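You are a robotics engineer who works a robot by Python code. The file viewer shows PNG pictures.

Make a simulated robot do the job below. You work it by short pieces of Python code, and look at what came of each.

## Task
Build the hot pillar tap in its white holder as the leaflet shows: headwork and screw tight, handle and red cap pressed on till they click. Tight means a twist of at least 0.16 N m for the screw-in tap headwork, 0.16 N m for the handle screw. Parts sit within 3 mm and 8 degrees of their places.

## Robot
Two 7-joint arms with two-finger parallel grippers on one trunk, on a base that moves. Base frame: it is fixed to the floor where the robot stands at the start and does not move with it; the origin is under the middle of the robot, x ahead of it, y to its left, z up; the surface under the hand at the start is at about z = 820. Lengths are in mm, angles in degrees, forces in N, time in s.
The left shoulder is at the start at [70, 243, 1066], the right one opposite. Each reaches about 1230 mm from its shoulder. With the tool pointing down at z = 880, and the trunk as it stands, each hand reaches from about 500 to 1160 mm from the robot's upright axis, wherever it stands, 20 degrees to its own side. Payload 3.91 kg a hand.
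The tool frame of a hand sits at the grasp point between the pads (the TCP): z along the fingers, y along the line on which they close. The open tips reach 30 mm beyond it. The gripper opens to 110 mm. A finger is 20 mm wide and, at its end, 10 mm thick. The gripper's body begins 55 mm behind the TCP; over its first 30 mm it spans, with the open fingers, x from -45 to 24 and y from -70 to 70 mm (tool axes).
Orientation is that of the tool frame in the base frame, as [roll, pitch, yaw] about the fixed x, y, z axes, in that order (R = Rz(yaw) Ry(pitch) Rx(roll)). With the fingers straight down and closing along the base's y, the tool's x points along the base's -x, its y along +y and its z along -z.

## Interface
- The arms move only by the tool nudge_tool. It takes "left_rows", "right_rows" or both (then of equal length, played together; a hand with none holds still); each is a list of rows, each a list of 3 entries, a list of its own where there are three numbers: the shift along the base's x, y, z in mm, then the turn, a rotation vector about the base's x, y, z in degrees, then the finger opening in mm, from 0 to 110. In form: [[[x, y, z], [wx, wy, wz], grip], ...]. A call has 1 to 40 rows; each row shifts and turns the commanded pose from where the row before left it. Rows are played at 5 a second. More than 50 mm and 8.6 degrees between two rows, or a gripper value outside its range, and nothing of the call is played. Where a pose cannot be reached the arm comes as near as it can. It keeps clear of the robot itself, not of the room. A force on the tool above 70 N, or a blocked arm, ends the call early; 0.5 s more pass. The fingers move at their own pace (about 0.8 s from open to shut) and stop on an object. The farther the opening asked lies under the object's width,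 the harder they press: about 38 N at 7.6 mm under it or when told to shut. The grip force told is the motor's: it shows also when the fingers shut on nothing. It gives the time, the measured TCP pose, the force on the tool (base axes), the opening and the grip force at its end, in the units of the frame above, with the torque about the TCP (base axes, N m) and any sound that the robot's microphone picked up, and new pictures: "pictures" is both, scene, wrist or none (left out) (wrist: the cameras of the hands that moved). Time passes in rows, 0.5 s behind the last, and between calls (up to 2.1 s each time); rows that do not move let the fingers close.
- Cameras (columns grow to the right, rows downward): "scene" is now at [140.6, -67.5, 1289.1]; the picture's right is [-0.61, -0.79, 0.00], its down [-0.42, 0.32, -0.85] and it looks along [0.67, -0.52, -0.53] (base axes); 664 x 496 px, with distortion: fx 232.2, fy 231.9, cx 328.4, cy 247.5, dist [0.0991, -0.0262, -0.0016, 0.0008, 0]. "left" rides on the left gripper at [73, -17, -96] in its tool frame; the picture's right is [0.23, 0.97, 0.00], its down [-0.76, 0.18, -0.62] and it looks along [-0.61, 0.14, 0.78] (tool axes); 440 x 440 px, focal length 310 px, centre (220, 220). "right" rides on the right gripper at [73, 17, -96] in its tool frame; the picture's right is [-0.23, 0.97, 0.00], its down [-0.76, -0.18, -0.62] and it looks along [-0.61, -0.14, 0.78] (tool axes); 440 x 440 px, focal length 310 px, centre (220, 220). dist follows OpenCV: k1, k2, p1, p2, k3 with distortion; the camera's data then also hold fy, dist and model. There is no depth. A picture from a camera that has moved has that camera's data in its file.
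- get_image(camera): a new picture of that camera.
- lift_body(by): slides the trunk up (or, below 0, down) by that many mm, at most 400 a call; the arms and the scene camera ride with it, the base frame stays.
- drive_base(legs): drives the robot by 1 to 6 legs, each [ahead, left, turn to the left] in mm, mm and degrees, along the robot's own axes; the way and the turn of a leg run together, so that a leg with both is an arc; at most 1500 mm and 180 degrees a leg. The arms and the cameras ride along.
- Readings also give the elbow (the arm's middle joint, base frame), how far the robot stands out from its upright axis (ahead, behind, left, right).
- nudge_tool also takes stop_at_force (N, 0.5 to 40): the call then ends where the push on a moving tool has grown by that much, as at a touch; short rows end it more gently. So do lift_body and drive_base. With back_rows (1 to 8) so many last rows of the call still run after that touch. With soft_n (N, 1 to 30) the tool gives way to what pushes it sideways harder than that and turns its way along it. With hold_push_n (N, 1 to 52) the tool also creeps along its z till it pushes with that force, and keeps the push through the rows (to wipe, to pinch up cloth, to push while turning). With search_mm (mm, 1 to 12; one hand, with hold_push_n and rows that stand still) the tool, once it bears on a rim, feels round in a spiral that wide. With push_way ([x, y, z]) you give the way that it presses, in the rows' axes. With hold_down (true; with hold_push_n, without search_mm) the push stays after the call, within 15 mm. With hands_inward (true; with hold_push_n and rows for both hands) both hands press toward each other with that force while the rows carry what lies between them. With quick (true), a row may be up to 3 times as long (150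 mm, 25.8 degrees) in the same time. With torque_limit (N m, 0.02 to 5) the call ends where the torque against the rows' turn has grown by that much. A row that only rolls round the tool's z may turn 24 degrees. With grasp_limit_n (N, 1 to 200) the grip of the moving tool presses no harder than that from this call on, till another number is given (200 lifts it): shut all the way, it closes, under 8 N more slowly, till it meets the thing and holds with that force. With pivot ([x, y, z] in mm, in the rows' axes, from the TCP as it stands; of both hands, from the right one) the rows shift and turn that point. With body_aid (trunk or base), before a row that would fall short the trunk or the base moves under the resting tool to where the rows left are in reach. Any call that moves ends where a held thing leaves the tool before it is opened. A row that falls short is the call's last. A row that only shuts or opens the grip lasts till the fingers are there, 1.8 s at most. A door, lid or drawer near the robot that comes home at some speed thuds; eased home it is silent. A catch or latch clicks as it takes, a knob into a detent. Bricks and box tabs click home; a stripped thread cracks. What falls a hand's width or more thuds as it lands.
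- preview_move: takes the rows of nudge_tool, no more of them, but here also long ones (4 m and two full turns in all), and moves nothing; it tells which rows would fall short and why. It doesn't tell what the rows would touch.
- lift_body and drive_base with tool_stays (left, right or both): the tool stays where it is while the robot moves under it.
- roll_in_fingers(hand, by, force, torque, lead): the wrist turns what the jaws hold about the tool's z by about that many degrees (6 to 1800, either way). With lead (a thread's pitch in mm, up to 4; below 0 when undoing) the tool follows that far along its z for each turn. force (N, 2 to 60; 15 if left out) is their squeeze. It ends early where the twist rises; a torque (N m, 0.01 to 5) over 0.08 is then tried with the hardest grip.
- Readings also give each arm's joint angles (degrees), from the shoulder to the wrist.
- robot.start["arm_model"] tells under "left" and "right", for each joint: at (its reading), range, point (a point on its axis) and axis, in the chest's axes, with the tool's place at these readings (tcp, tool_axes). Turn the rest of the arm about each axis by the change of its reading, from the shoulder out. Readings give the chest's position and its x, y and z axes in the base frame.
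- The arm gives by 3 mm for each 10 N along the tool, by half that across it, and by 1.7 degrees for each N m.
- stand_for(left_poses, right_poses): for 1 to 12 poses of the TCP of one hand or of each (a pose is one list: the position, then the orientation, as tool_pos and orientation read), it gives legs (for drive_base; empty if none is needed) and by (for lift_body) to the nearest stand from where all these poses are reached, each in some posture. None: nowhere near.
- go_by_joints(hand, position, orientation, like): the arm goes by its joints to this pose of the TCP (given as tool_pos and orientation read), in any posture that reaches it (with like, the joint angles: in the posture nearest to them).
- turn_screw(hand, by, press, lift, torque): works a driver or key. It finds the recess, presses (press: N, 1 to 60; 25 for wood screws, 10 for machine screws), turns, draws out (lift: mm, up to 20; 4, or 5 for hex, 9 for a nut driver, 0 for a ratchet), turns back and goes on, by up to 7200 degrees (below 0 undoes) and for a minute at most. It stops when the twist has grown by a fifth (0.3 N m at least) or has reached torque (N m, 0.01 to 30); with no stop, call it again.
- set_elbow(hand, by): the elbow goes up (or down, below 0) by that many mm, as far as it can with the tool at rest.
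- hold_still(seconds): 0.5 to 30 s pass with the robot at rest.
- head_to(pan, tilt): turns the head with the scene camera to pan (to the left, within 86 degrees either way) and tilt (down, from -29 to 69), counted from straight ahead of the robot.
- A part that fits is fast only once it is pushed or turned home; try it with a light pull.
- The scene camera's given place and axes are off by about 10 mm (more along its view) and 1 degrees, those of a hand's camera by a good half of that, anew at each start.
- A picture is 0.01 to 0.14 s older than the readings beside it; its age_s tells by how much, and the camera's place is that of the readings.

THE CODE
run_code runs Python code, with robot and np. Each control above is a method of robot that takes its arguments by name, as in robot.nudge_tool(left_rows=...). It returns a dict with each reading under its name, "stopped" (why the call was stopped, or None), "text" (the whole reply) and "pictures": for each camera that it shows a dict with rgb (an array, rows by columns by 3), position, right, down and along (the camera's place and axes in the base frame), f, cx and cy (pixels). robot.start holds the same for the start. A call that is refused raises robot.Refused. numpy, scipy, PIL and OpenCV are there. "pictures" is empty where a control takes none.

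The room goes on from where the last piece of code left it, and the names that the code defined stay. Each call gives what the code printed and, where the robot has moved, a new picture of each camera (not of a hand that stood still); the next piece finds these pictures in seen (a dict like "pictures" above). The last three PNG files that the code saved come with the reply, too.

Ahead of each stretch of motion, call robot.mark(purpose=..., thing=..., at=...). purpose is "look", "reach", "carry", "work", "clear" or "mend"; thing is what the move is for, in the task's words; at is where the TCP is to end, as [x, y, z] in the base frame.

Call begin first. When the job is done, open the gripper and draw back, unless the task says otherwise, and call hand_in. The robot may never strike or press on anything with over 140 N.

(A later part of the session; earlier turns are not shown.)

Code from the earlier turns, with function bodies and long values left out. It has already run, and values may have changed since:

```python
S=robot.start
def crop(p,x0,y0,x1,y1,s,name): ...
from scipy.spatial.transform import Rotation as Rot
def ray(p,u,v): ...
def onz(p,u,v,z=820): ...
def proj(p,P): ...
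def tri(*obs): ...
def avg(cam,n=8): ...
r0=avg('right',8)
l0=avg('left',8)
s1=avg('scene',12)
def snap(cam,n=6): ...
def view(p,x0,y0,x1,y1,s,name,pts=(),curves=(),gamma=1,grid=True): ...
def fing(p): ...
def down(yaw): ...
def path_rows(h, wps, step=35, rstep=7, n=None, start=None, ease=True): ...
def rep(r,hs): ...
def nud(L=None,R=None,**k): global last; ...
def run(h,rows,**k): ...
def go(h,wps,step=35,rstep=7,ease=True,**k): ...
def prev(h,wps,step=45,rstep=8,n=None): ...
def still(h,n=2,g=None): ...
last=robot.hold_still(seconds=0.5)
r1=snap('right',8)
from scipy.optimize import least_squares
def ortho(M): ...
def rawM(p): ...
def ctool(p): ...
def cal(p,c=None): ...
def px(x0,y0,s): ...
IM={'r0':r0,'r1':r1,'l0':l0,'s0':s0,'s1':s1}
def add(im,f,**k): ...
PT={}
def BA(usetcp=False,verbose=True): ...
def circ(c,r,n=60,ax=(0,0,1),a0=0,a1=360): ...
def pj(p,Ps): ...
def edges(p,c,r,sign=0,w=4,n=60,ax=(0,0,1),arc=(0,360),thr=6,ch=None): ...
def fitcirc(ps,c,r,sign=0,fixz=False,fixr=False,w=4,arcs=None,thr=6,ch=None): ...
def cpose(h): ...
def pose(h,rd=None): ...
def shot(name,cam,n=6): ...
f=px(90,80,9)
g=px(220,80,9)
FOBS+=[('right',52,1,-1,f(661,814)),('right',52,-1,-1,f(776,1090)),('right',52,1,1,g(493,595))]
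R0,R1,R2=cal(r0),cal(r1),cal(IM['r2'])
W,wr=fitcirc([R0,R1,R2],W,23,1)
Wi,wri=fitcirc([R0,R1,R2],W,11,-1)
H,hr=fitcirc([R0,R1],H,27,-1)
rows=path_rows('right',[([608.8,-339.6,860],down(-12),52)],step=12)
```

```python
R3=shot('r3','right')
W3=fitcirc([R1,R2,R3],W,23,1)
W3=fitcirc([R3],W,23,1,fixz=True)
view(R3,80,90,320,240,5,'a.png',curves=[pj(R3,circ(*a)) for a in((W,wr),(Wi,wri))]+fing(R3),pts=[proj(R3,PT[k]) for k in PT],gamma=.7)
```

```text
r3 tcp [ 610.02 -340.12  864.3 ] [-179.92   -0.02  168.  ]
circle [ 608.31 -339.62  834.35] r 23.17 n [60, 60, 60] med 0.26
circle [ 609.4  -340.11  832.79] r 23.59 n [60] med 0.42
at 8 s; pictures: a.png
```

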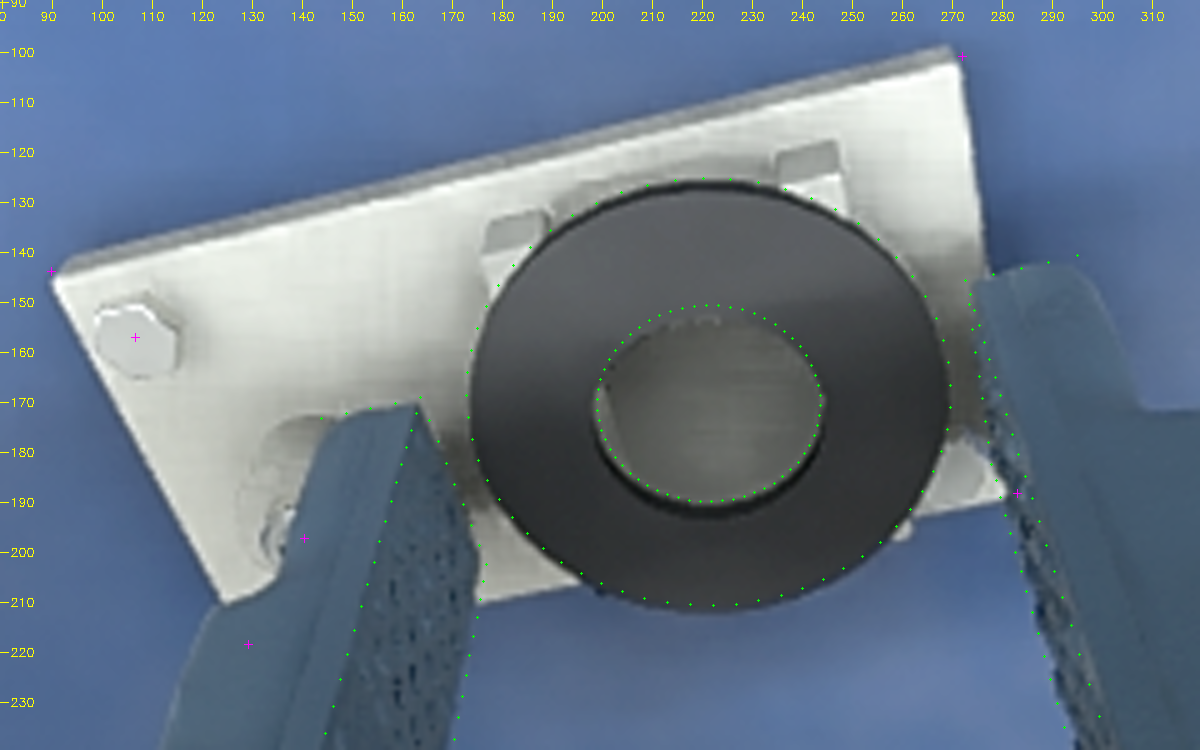

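```python
run('right',[[[-1.2,.7,0],[0,0,0],48.8],[[0,0,0],[0,0,0],48.8],[[0,0,-1.7],[0,0,0],48.8],[[0,0,-1.6],[0,0,0],48.8]],stop_at_force=6)
print(pose('right')[0])
if last['stopped'] is None:
    run('right',still('right',1,0)+still('right',1,0),grasp_limit_n=10)
    R4=shot('r4','right')
    view(R4,80,90,320,240,5,'a.png',curves=[pj(R4,circ(*a)) for a in((W,wr),(Wi,wri))],gamma=.7)
```

```text
right pos [609.8, -339.6, 864.7] ori [-179.7, 0.1, 168.1] F [1.4, -0.8, 2.7] T [-0.1, -0.02, -0.02] open 48.9 gf 0.2 
   q [-35.2, 133.7, 19.5, 126.2, 107.6, -52.2, 63.3] elbow [319.7, -623.6, 1356.6]
  t 9.5 stopped stopped in row 4 (right hand): the force on the tool changed by as much as was asked; the commanded pose now lies on the row's line, as far along as the tool got ["right joints allow a turn about the tool's z of: [110.0, -240.0]", "stopped in row 4 (right hand): the force on the tool changed by as much as was asked; the commanded pose now lies on the row's line, as far along as the tool got"]
[ 608.01 -339.07  865.15]
at 9 s; pictures: scene, right
```

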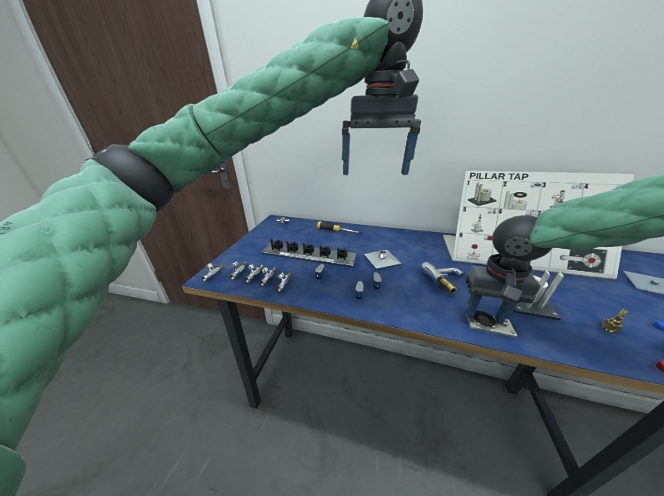

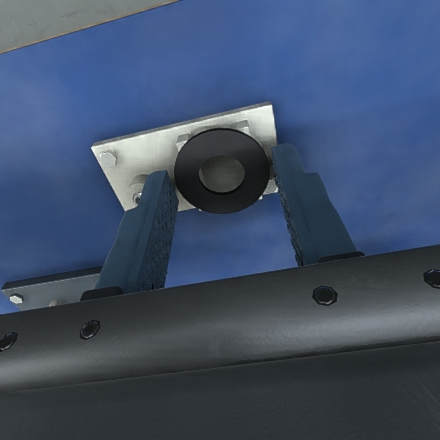

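```python
R4=shot('r4','right',10);S2=shot('s2','scene',10)
view(R4,100,110,300,230,6,'a.png',gamma=.6)
view(S2,455,285,535,345,12,'b.png',gamma=.8)
view(cal(s1),455,285,535,345,12,'c.png',gamma=1.3)
B_=fitcirc([R0,R1],[603.5,-382.7,831],7.5,0,w=2)
for z in (832,834,836):
    c,rr=fitcirc([R4],[W[0],W[1],z],23,1,fixz=True);print(R4['tR'].inv().apply(c-R4['tp']))
```

```text
r4 tcp [ 608.01 -339.07  865.15] [-179.64    0.03  168.04]
circle [ 603.74 -382.76  830.92] r 7.96 n [57, 51] med 0.15
circle [ 609.11 -339.84  832.  ] r 23.94 n [58] med 0.38
[-1.22 -0.32 33.15]
circle [ 608.04 -339.34  834.  ] r 23.59 n [58] med 0.38
[-0.07 -0.06 31.15]
circle [ 606.97 -338.84  836.  ] r 23.23 n [58] med 0.39
[ 1.08  0.2  29.15]
at 9 s; pictures: a.png, b.png, c.png
```

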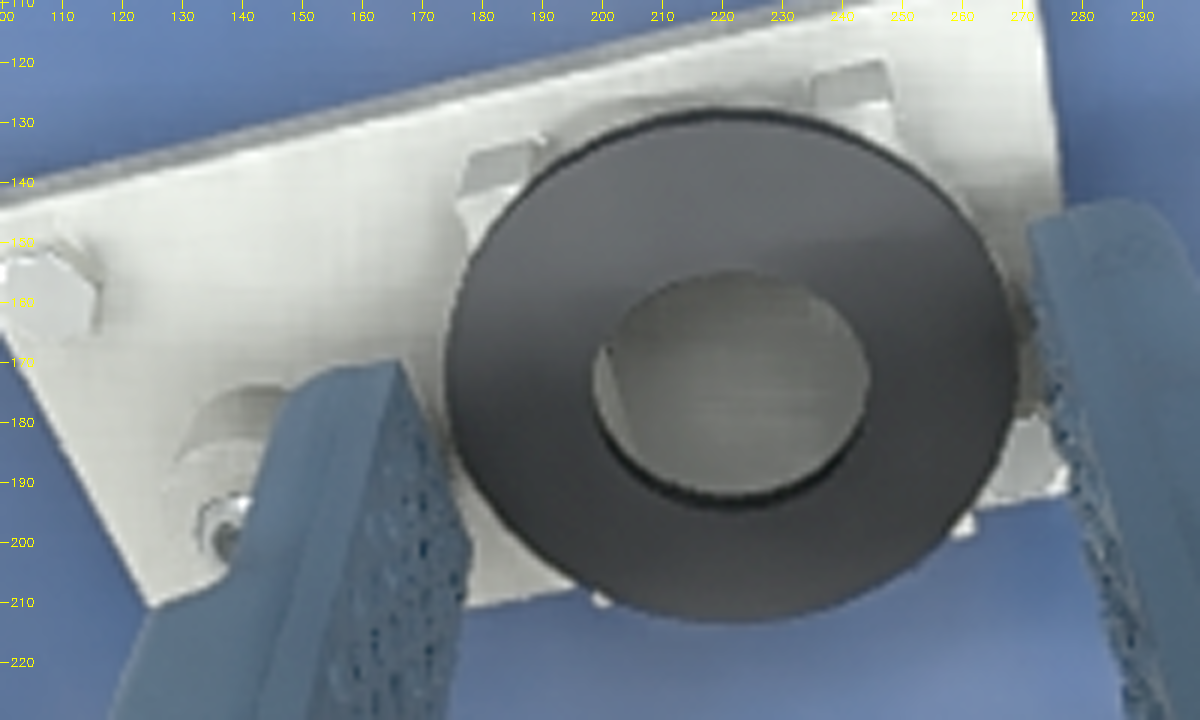

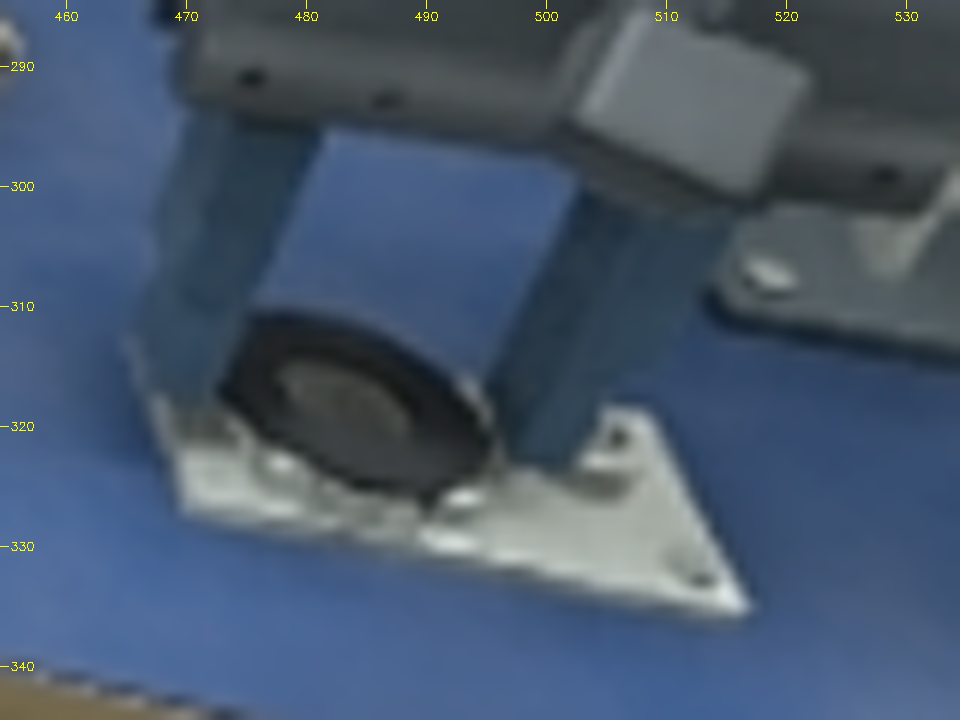

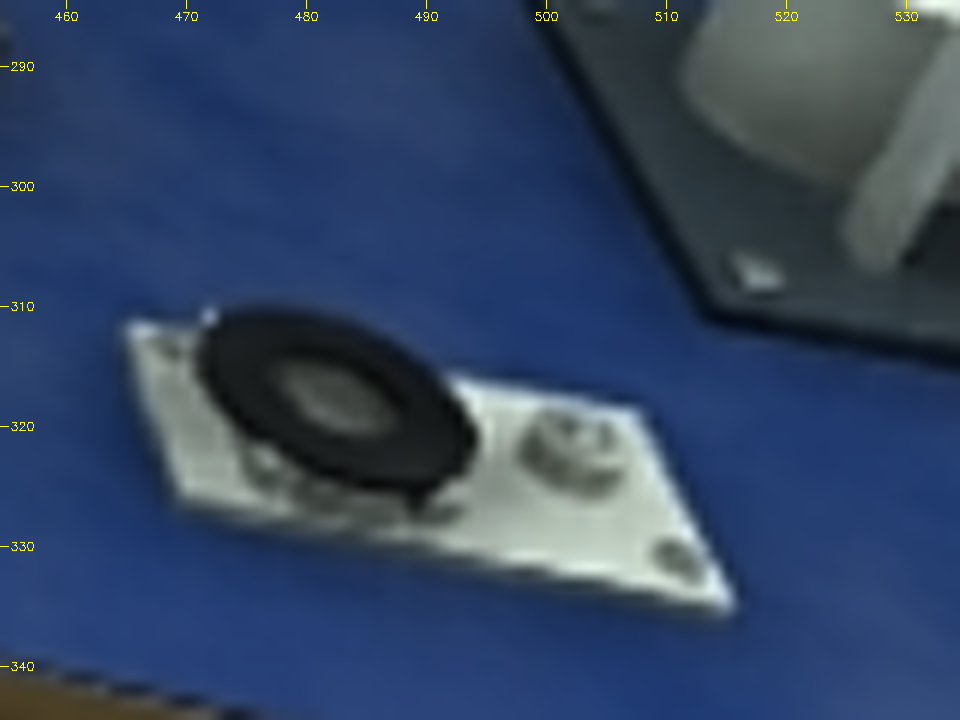

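```python
run('right',still('right',2,0),grasp_limit_n=10)
R5=shot('r5','right')
view(R5,100,110,300,230,6,'a.png',gamma=.6)
```

```text
right pos [609.6, -339.2, 864.4] ori [-179.8, 0.2, 168.1] F [0.8, 0.4, 0.4] T [0.02, 0.04, -0.01] open 45.4 gf 8.5 
   q [-35.2, 133.7, 19.5, 126.3, 107.5, -52.1, 63.4] elbow [317.2, -626.4, 1359.5]
  t 10.4 stopped None ['left_mean force: [-0.02, -0.05, 0.05]', 'right_mean force: [0.31, -0.14, 0.81]', "right joints allow a turn about the tool's z of: [110.0, -240.0]"]
r5 tcp [ 607.86 -338.69  864.89] [-179.75    0.09  168.04]
at 10 s; pictures: scene, right, a.png
```

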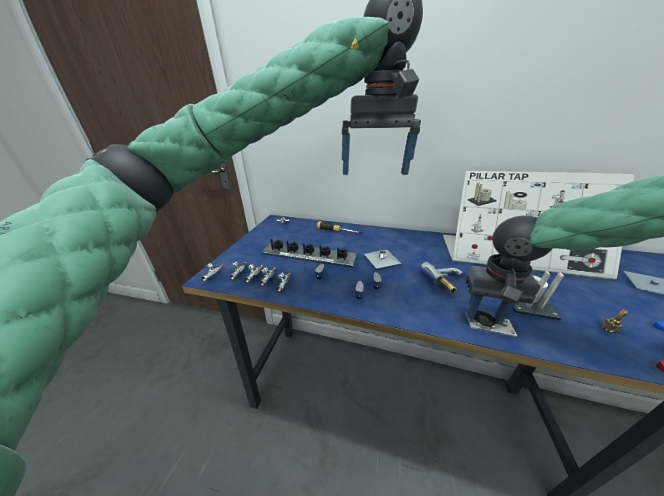

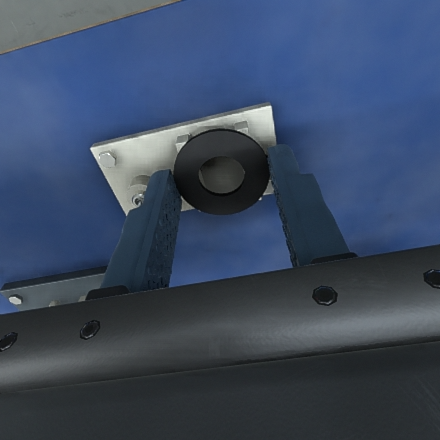

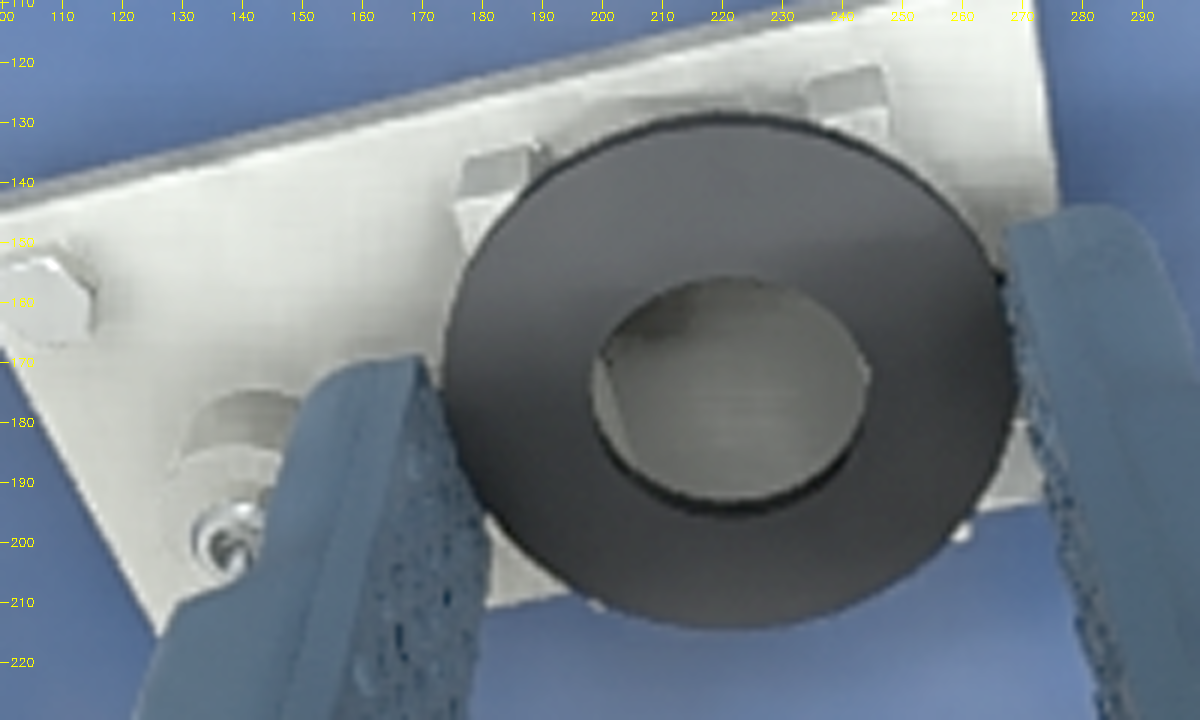

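```python
U=np.array([np.cos(np.radians(-12)),np.sin(np.radians(-12)),0]);V=np.array([-U[1],U[0],0]);Z=np.array([0,0,1.])
robot.mark(purpose='carry',thing='black base washer',at=[708,-494,908])
go('right',[([608,-339,885],),([630,-352,920],),([706,-420,938],),([712,-465,934],),([708,-494.4,926],down(-12))],step=32)
R6=shot('r6','right')
view(R6,70,40,370,290,4,'a.png',curves=[pj(R6,circ(*a)) for a in((H,hr),)],pts=[proj(R6,PT[k]) for k in PT],gamma=.8)
```

```text
right pos [708.9, -494.4, 925.9] ori [179.8, 0.0, 168.0] F [0.6, -0.1, 0.0] T [0.02, 0.0, -0.01] open 45.4 gf 9.6 
   q [-32.9, 125.5, 19.3, 107.1, 114.5, -64.9, 39.8] elbow [275.6, -677.3, 1320.1]
  t 12.6 stopped None ["right joints allow a turn about the tool's z of: [150.0, -210.0]"]
r6 tcp [ 708.11 -493.49  925.73] [179.74  -0.08 168.14]
at 13 s; pictures: scene, right, a.png
```

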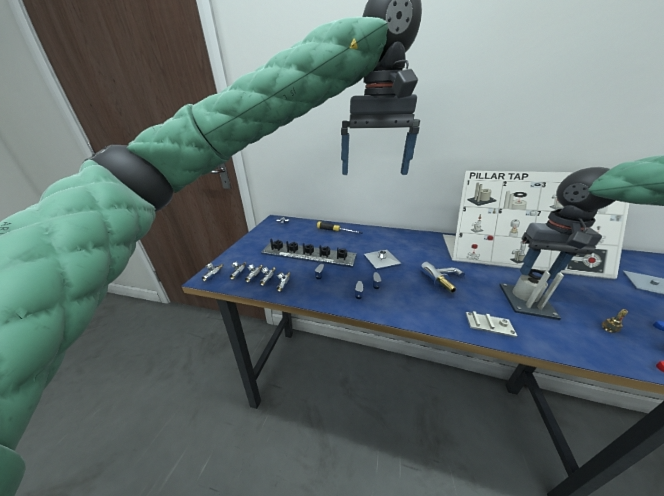

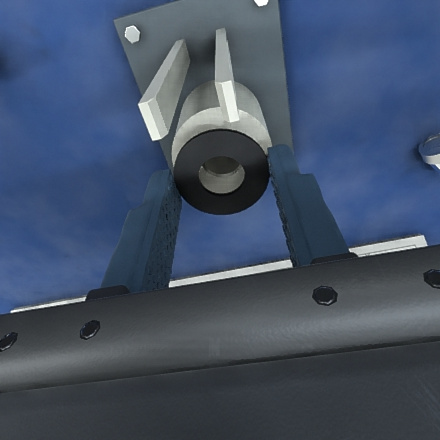

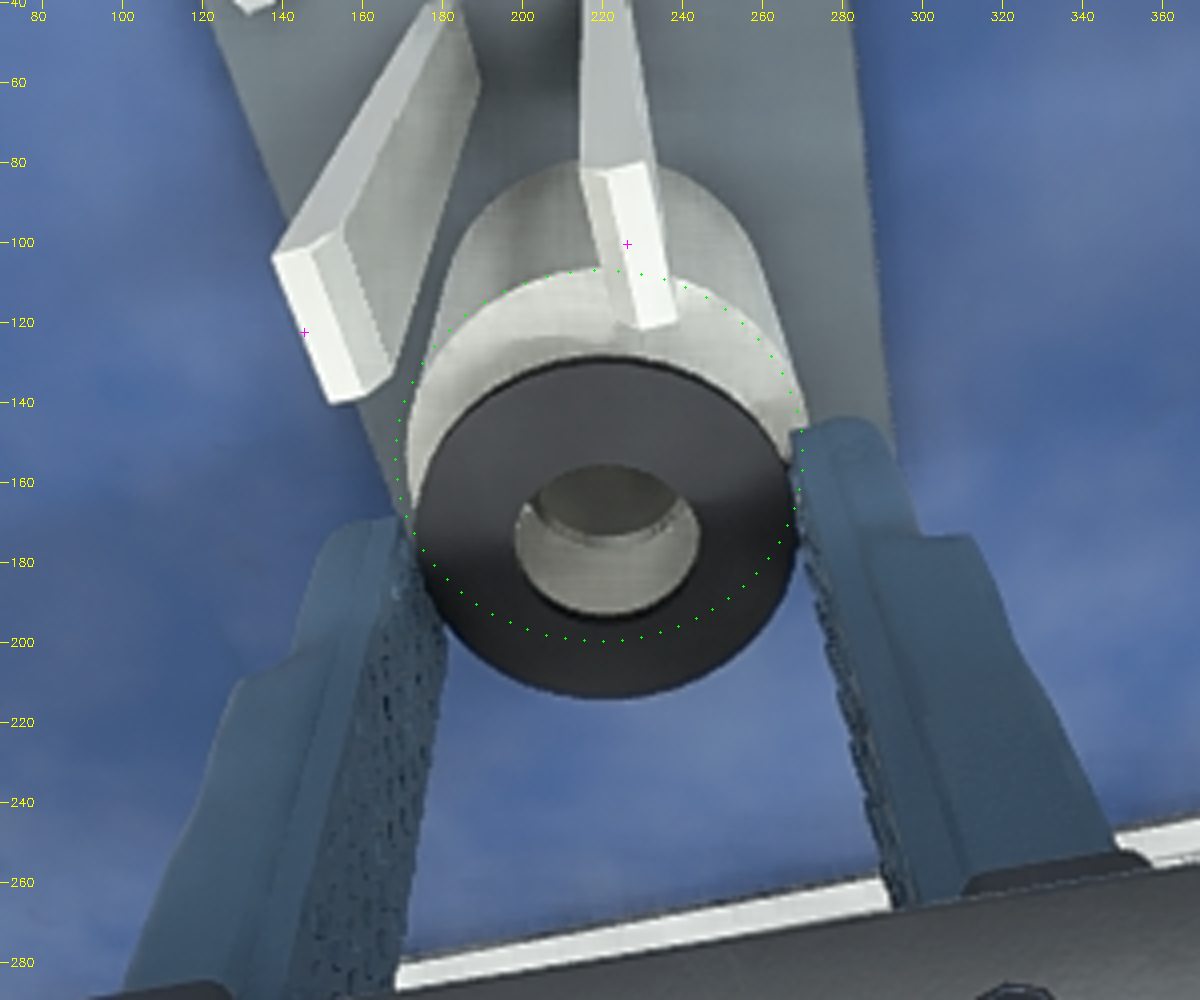

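```python
c,rr=fitcirc([R6],[H[0],H[1]+1,877],27,-1,fixz=True,arcs=[(85,255)])
print(R6['tR'].inv().apply(c-R6['tp']))
c,rr=fitcirc([R6],R6['tp']+[0,0,-30],23.3,1,fixz=True,arcs=[(0,360)])
print(R6['tR'].inv().apply(c-R6['tp']))
p=R6['tp']+1.2*V
go('right',[([p[0],p[1],911.5],down(-12))],step=8,stop_at_force=4)
R7=shot('r7','right')
view(R7,150,100,300,230,8,'a.png',gamma=.8)
```

```text
circle [ 708.06 -493.02  877.  ] r 26.76 n [54] med 0.10
[ 0.09  0.23 48.73]
circle [ 707.99 -493.54  895.73] r 23.53 n [60] med 0.33
[ 0.07 -0.21 30.  ]
right pos [709.7, -494.1, 911.1] ori [179.9, 0.0, 168.0] F [0.6, 0.1, 0.6] T [0.01, 0.03, 0.01] open 45.4 gf 8.9 
   q [-34.1, 125.6, 19.1, 107.3, 113.8, -63.6, 40.2] elbow [280.5, -674.3, 1315.5]
  t 13.9 stopped None ["right joints allow a turn about the tool's z of: [150.0, -210.0]"]
r7 tcp [ 707.41 -494.24  911.91] [179.85  -0.04 168.09]
at 14 s; pictures: scene, right, a.png
```

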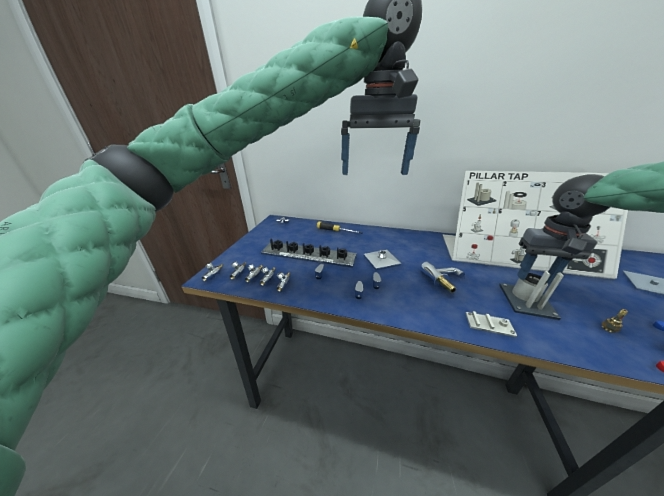

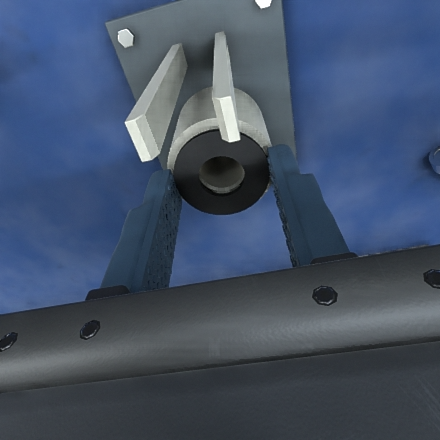

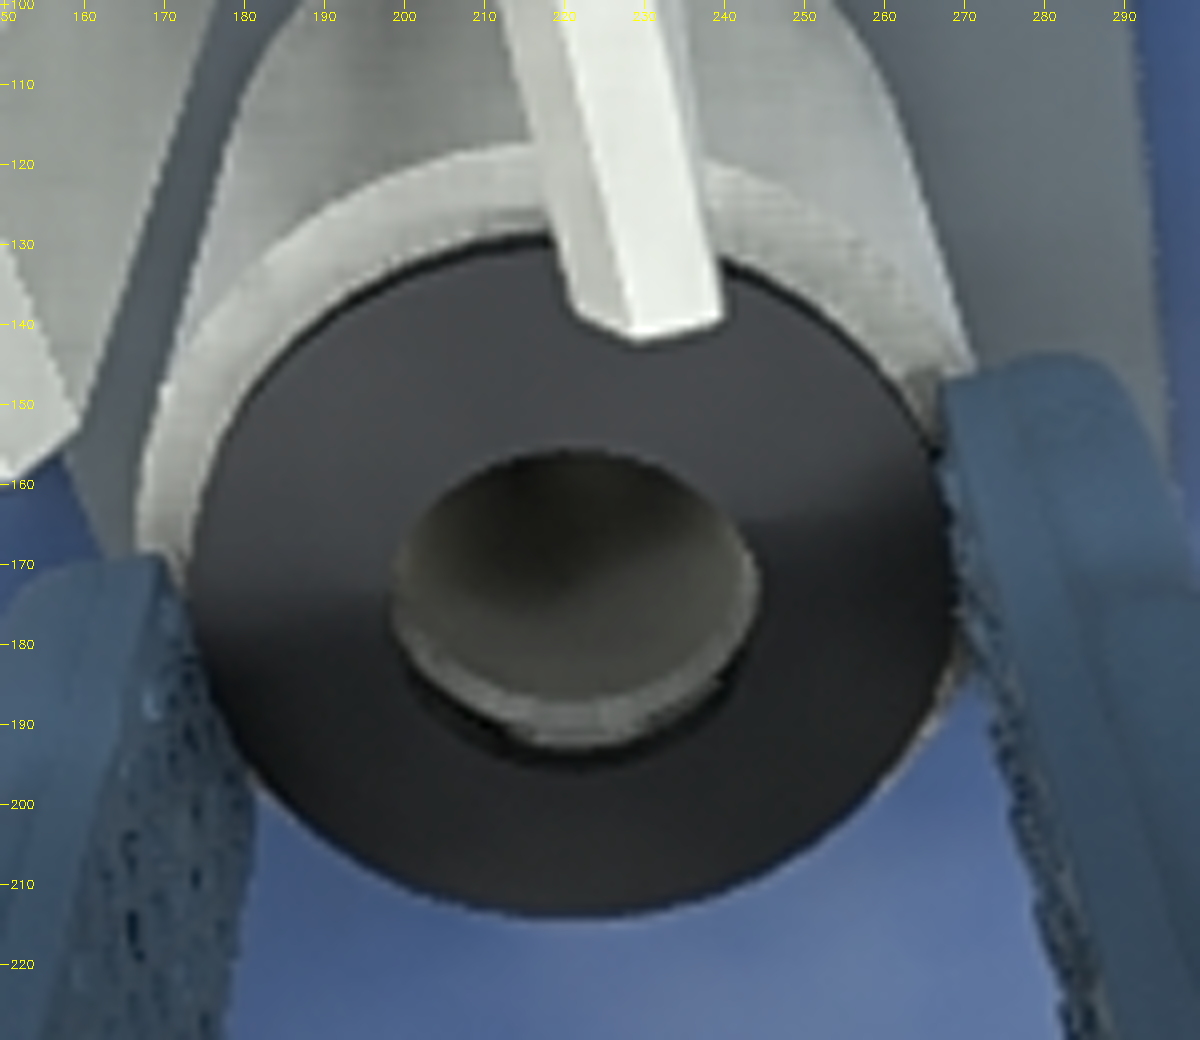

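```python
rows=[[(-.3*V-1.5*Z).tolist(),[0,0,0],0]]+[[[0,0,-1.2],[0,0,0],0]]*5
run('right',rows,stop_at_force=3)
R8=shot('r8','right')
view(R8,150,100,300,230,8,'a.png',gamma=.8)
```

```text
right pos [710.2, -494.6, 907.6] ori [-180.0, 0.0, 168.0] F [0.1, -0.1, -1.2] T [0.02, 0.02, 0.03] open 45.4 gf 8.8 
   q [-34.4, 125.6, 19.1, 107.2, 113.6, -63.3, 40.2] elbow [282.1, -676.3, 1313.7]
  t 15.4 stopped stopped in row 5 (right hand): the force on the tool changed by as much as was asked; the commanded pose now lies on the row's line, as far along as the tool got ["right joints allow a turn about the tool's z of: [150.0, -210.0]", "stopped in row 5 (right hand): the force on the tool changed by as much as was asked; the commanded pose now lies on the row's line, as far along as the tool got"]
r8 tcp [ 709.59 -495.29  907.91] [-179.96   -0.01  168.07]
at 15 s; pictures: scene, right, a.png
```

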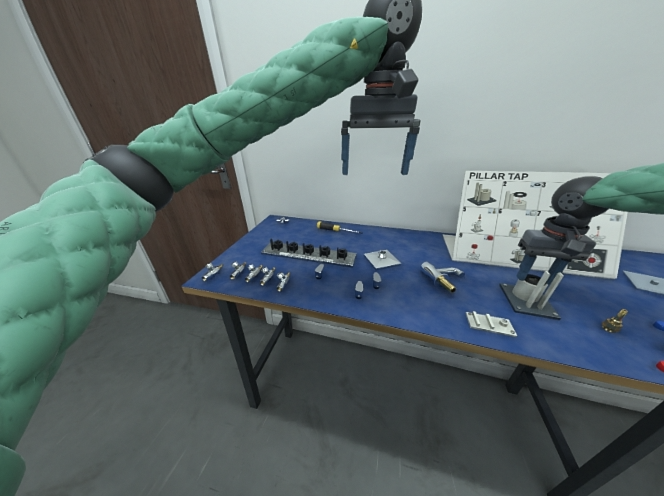

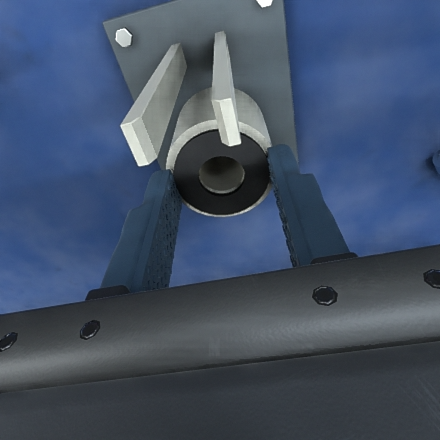

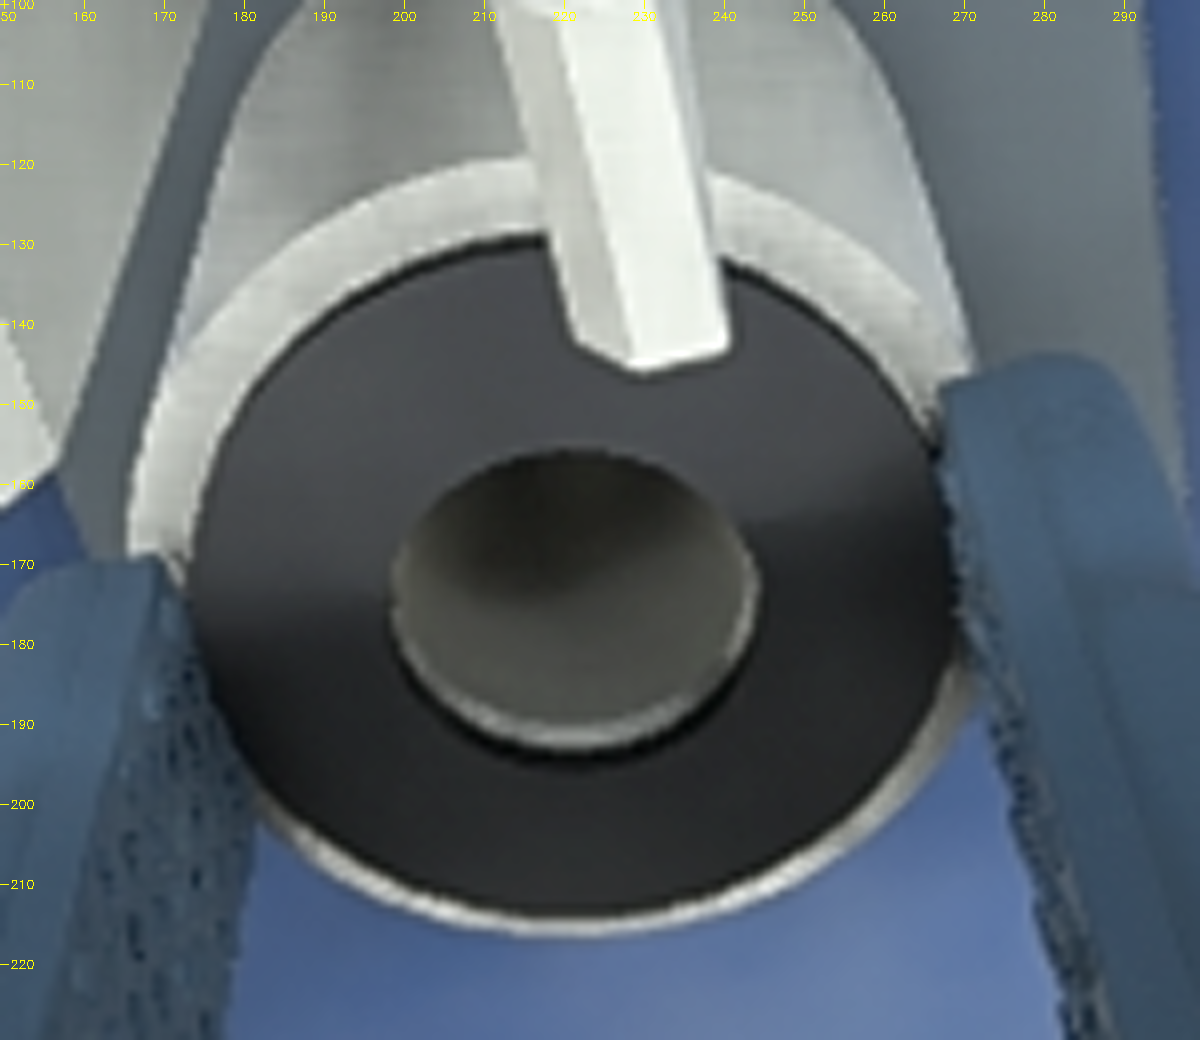

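```python
L0=cal(l0);R0,R1=cal(r0),cal(r1)
view(L0,0,0,90,120,9,'a.png')
view(R0,55,185,95,225,14,'b.png')
print('tail',tri((L0,19,2),(R0,409.5,153.2)))
print('spout tip',onz(R1,302.5,236,829),'elbow',onz(R1,319,245,829))
print('jumper',onz(R0,74,203.5,826),onz(R0,69.2,211.5,845),onz(R0,69.2,211.5,850))
for z in (835,840,845):print(z,'flange',onz(L0,36.5,48.5,z),'top',onz(L0,61,108.5,z),'fl',np.linalg.norm(onz(L0,18,51,z)-onz(L0,55,44,z)),'topd',np.linalg.norm(onz(L0,49,110,z)-onz(L0,72,105,z)),'spout',onz(L0,38,84,z),onz(L0,0,88,z))
```

```text
tail (array([ 692.54, -303.39,  842.73]), [0.6, 0.6])
spout tip [ 785.3 -367.1  829. ] elbow [ 808.1  -353.11  829.  ]
jumper [ 670.15 -850.58  826.  ] [ 672.69 -853.36  845.  ] [ 669.72 -849.54  850.  ]
835 flange [ 741.06 -292.84  835.  ] top [ 815.08 -268.09  835.  ] fl 51.71175473118277 topd 36.516950171828256 spout [ 786.96 -296.47  835.  ] [ 804.79 -348.95  835.  ]
840 flange [ 739.64 -290.49  840.  ] top [ 812.85 -266.01  840.  ] fl 51.14422861110359 topd 36.11618397938565 spout [ 785.03 -294.08  840.  ] [ 802.67 -345.98  840.  ]
845 flange [ 738.21 -288.13  845.  ] top [ 810.61 -263.93  845.  ] fl 50.576702491024406 topd 35.71541778694297 spout [ 783.1  -291.68  845.  ] [ 800.54 -343.01  845.  ]
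at 15 s; pictures: a.png, b.png
```

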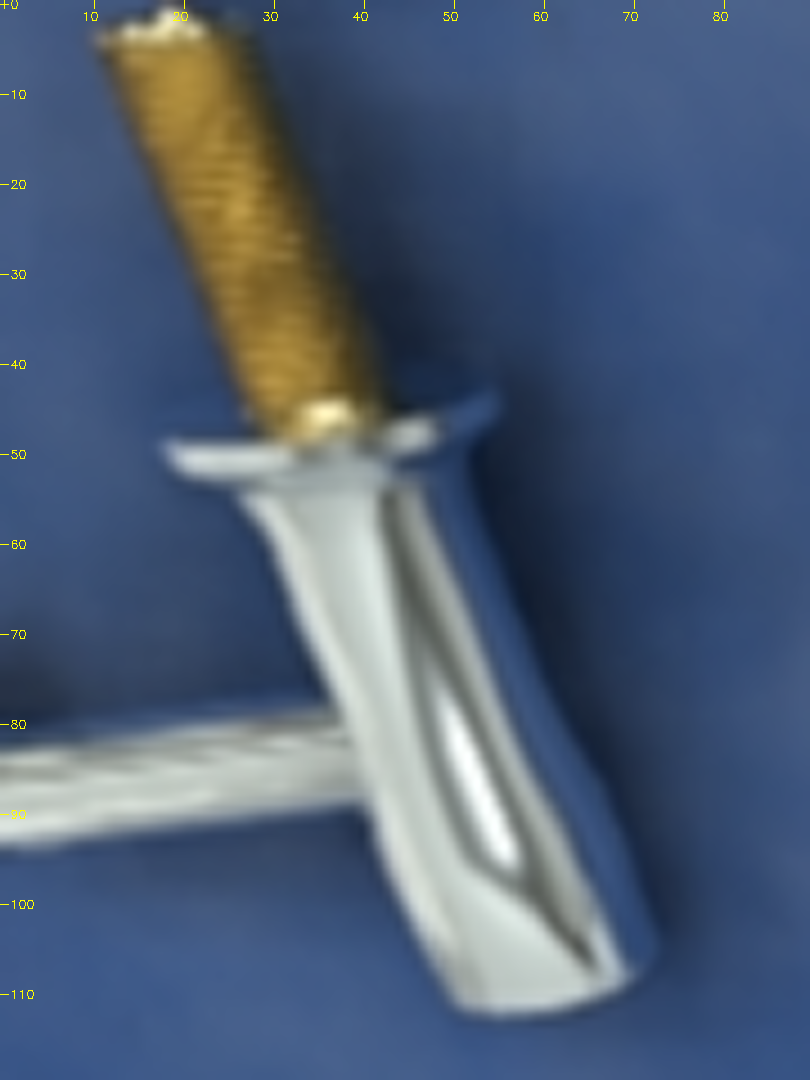

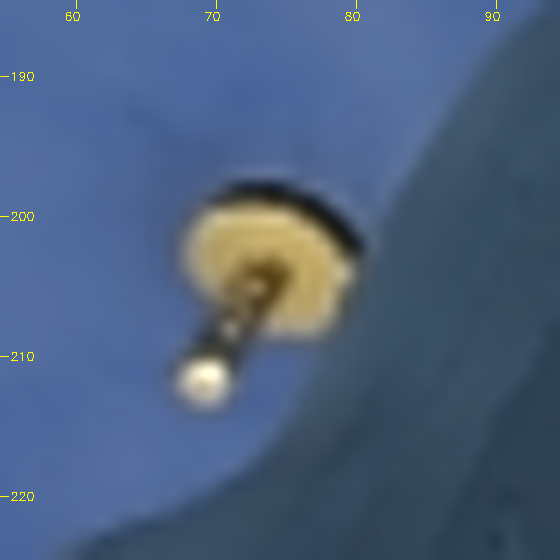

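```python
def unit(v): v=np.array(v,float);return v/np.linalg.norm(v)
def frame(z,y):
    z=unit(z);y=unit(np.array(y)-z*(z@y));return Rot.from_matrix(np.array([np.cross(y,z),y,z]).T)
ah=unit([814-692.5,-267+303.4,0]);print(np.degrees(np.arctan2(ah[1],ah[0])))
yh=np.cross(Z,ah)
HX=np.array([709.0,-494.2,877.])
for th in (15,25,35):
    t=np.radians(th)
    Rg=frame(-ah*np.sin(t)-Z*np.cos(t),yh)
    gp=np.array([806,-269.5,838]);pg=gp-Rg.apply([0,0,20])
    t2=np.radians(th-5)
    Rf=frame(-V*np.cos(t2)-Z*np.sin(t2),U)
    pf=HX+Z*73-Rf.apply([0,0,20])
    print(th,Rf.apply([1,0,0]))
    prev('left',[(pg-Rg.apply([0,0,90]),Rg),(pg,Rg),(pg+Z*150,Rg),(pf+Z*90,Rf),(pf,Rf)])
```

```text
16.677610124044147
15 [ 0.04  0.17 -0.98]
33 rows: left hand would fall short: row 25, 26, 27, 28, 29, 30, 31 (row 25: the arm would meet the other arm; short by 4.0 mm and 2.0 degrees; another posture of the arm reaches the last pose; with body_aid the robot looks for a place from which the rows are in reach)
25 [ 0.07  0.33 -0.94]
33 rows: left hand would fall short: row 26, 27, 28, 29, 30, 31 (row 26: the arm would meet the other arm; short by 11.0 mm and 6.0 degrees; another posture of the arm reaches the last pose; with body_aid the robot looks for a place from which the rows are in reach)
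35 [ 0.1   0.49 -0.87]
34 rows: left hand would fall short: row 28, 29, 30, 31, 32, 33, 34 (row 28: joint 7 at its end (1 is at the shoulder); short by 10.0 mm and 6.0 degrees; another posture of the arm reaches the last pose; with body_aid the robot looks for a place from which the rows are in reach)
at 15 s; pictures: scene
```

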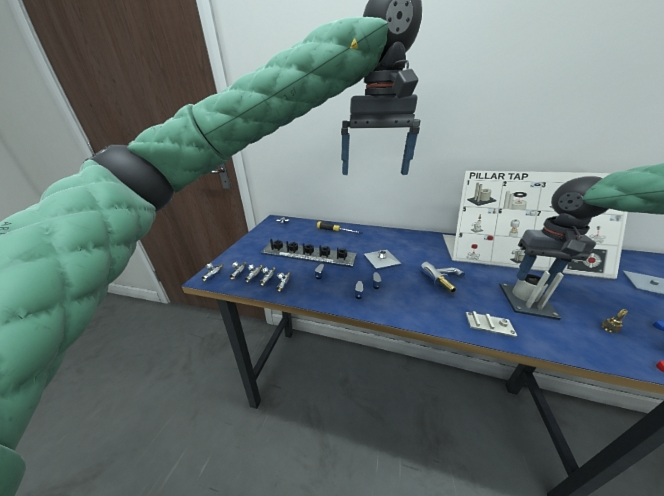

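```python
def pad(rows,n): return rows+[[[0,0,0],[0,0,0],rows[-1][2]] for i in range(n-len(rows))]
def prev2(lw,rw,step=45,rstep=8):
    a=path_rows('left',lw,step,rstep,ease=False);b=path_rows('right',rw,step,rstep,ease=False)
    if len(a)>40:a=path_rows('left',lw,n=40,ease=False)
    if len(b)>40:b=path_rows('right',rw,n=40,ease=False)
    n=max(len(a),len(b))
    r=robot.preview_move(left_rows=pad(a,n),right_rows=pad(b,n));print(len(a),len(b),'rows:',r['text']);return r
AM=S['arm_model']
def chest(rd=None):
    rd=rd or last
    return np.array(rd['chest position']),ortho(np.array(rd['chest axes']).T)
def fk(h,q,ch=None):
    m=AM[h];R=np.eye(3);t=np.zeros(3);pts=[]
    for i in range(7):
        p=np.array(m['point'][i]);pts.append(R@p+t)
        Ri=Rot.from_rotvec(unit(m['axis'][i])*np.radians(q[i]-m['at'][i])).as_matrix()
        t=R@(p-Ri@p)+t;R=R@Ri
    c,C=ch or chest()
    return c+C@(R@np.array(m['tcp'])+t),Rot.from_matrix(C@R@ortho(np.array(m['tool_axes']).T)),[c+C@p for p in pts]
def ik(h,p,R,q0,ch=None,elbz=None):
    lo,hi=np.array(AM[h]['range']).T
    def f(q):
        a,b,pts=fk(h,q,ch)
        return np.r_[a-p,(b*R.inv()).as_rotvec(degrees=True)*4,(q-q0)*.02,[] if elbz is None else [(pts[3][2]-elbz)*.1]]
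    s=least_squares(f,np.clip(q0,lo+.1,hi-.1),bounds=(lo,hi));return s.x,np.linalg.norm(s.fun[:6])
def ikpath(h,wps,ch=None,q=None,start=None):
    q=np.array(last[h+'_joint angles']) if q is None else q
    p,R=start or pose(h)
    for w in wps:
        for d,rv,g in path_rows(h,[w],80,15,start=(p,R),ease=False):
            p=p+d;R=Rot.from_rotvec(rv,degrees=True)*R;q,e=ik(h,p,R,q,ch)
        print('  ',p.round(0),q.round(0),'err %.1f'%e,'elbow',fk(h,q,ch)[2][3].round(0))
    return q
print(fk('right',last['right_joint angles'])[0],last['right_tool_pos'])
J=np.array([669.5,-850,820])
rw=[([709,-494,1000],),([670,-850,930],down(-12))]
for th in (15,25):
  for sg in (1,-1):
    t=np.radians(th)
    Rg=frame(-ah*np.sin(t)-Z*np.cos(t),sg*yh)
    gp=np.array([806,-269.5,838]);pg=gp-Rg.apply([0,0,20])
    t2=np.radians(th-5)
    Rf=frame(-V*np.cos(t2)-Z*np.sin(t2),sg*U)
    pf=HX+Z*73-Rf.apply([0,0,20])
    print(th,sg)
    lw=([([760,-170,1080],down(-80))] if sg<0 else [])+[(pg-Rg.apply([0,0,90]),Rg),(pg,Rg),(pg+Z*150,Rg),(pf+Z*90,Rf),(pf,Rf)]
    prev2(lw,rw);ikpath('left',lw)
```

```text
[ 702.51 -490.73  916.34] [710.2, -494.6, 907.6]
15 1
33 11 rows: left hand would fall short: row 28, 29, 30, 31, 32, 33 (row 28: joint 7 at its end (1 is at the shoulder); short by 13.0 mm and 8.0 degrees; another posture of the arm reaches the last pose; with body_aid the robot looks for a place from which the rows are in reach)
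   [ 833. -261.  944.] [  87.   -5.  -76.   57.  -85.  103. -100.] err 0.0 elbow [ 607.  164. 1046.]
   [ 811. -268.  857.] [ 82.  -3. -79.  62. -88.  98. -98.] err 0.0 elbow [605. 175. 995.]
   [ 811. -268. 1007.] [ 90.  -5. -74.  60. -83. 106. -96.] err 0.0 elbow [ 608.  164. 1077.]
   [ 713. -475. 1043.] [ 115.   -9. -123.   76. -123.  -35. -121.] err 0.0 elbow [ 559.  127. 1272.]
   [ 713. -475.  953.] [ 108.  -10. -124.   75. -123.  -34. -127.] err 0.0 elbow [ 581.  123. 1208.]
15 -1
40 11 rows: left hand would fall short: row 8, 9, 10, 11, 12, 13, 14, 15, 16, 17, 18, 19, 20, 21, 22, 23, 24, 25, 26, 27, 28, 29, 30, 31, 32, 33, 34, 35 (row 8: joint 7 at its end (1 is at the shoulder); short by 10.0 mm and 5.0 degrees; another posture of the arm reaches the last pose; with body_aid the robot looks for a place from which the rows are in reach)
   [ 760. -170. 1080.] [  92.    8.  -70.   86.  -90.  110. -172.] err 42.3 elbow [ 611.  282. 1096.]
   [ 833. -261.  944.] [ 124.  -13. -147.   68. -164.  -61. -139.] err 102.7 elbow [ 520.  102. 1335.]
   [ 811. -268.  857.] [ 121.  -13. -147.   73. -164.  -51. -142.] err 106.2 elbow [ 536.  101. 1306.]
   [ 811. -268. 1007.] [ 130.  -15. -147.   69. -164.  -66. -135.] err 88.1 elbow [ 489.   89. 1376.]
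   [ 713. -475. 1043.] [ 148.  -23. -131.   95. -164.   23. -172.] err 283.4 elbow [ 349.    7. 1467.]
   [ 713. -475.  953.] [ 142.  -23. -132.   97. -164.   26. -172.] err 300.8 elbow [ 394.    7. 1432.]
25 1
33 11 rows: left hand would fall short: row 28, 29, 30, 31, 32, 33 (row 28: joint 7 at its end (1 is at the shoulder); short by 13.0 mm and 7.0 degrees; another posture of the arm reaches the last pose; with body_aid the robot looks for a place from which the rows are in reach)
   [ 851. -256.  938.] [  86.   -7.  -74.   48.  -80.  107. -104.] err 0.0 elbow [ 603.  141. 1038.]
   [ 814. -267.  856.] [  80.   -5.  -76.   56.  -82.  102. -101.] err 0.0 elbow [601. 162. 984.]
   [ 814. -267. 1006.] [ 89.  -6. -72.  54. -77. 109. -97.] err 0.0 elbow [ 606.  151. 1065.]
   [ 713. -476. 1047.] [ 101.   -1.  -99.   87.  -90.    9. -172.] err 72.2 elbow [ 603.  199. 1161.]
   [ 713. -476.  957.] [ 118.  -16. -135.   75. -118.  -37. -122.] err 0.0 elbow [ 536.   68. 1284.]
25 -1
40 11 rows: left hand would fall short: row 8, 9, 10, 11, 12, 13, 14, 15, 16, 17, 18, 19, 20, 21, 22, 23, 24, 25, 26, 27, 28, 29, 30, 31, 32, 33, 34, 35 (row 8: joint 7 at its end (1 is at the shoulder); short by 10.0 mm and 5.0 degrees; another posture of the arm reaches the last pose; with body_aid the robot looks for a place from which the rows are in reach)
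   [ 760. -170. 1080.] [  92.    8.  -70.   86.  -90.  110. -172.] err 42.3 elbow [ 611.  282. 1096.]
   [ 851. -256.  938.] [ 118.  -13. -147.   58. -164.  -75. -135.] err 88.5 elbow [ 548.  100. 1281.]
   [ 814. -267.  856.] [ 116.  -13. -147.   65. -164.  -65. -138.] err 89.4 elbow [ 553.   98. 1268.]
   [ 814. -267. 1006.] [ 125.  -15. -147.   61. -164.  -78. -132.] err 67.8 elbow [ 513.   85. 1337.]
   [ 713. -476. 1047.] [ 149.  -23. -132.   93. -164.   12. -172.] err 285.4 elbow [ 342.    7. 1472.]
   [ 713. -476.  957.] [ 143.  -23. -132.   95. -164.   15. -172.] err 302.0 elbow [ 387.    7. 1438.]
at 15 s; pictures: scene
```

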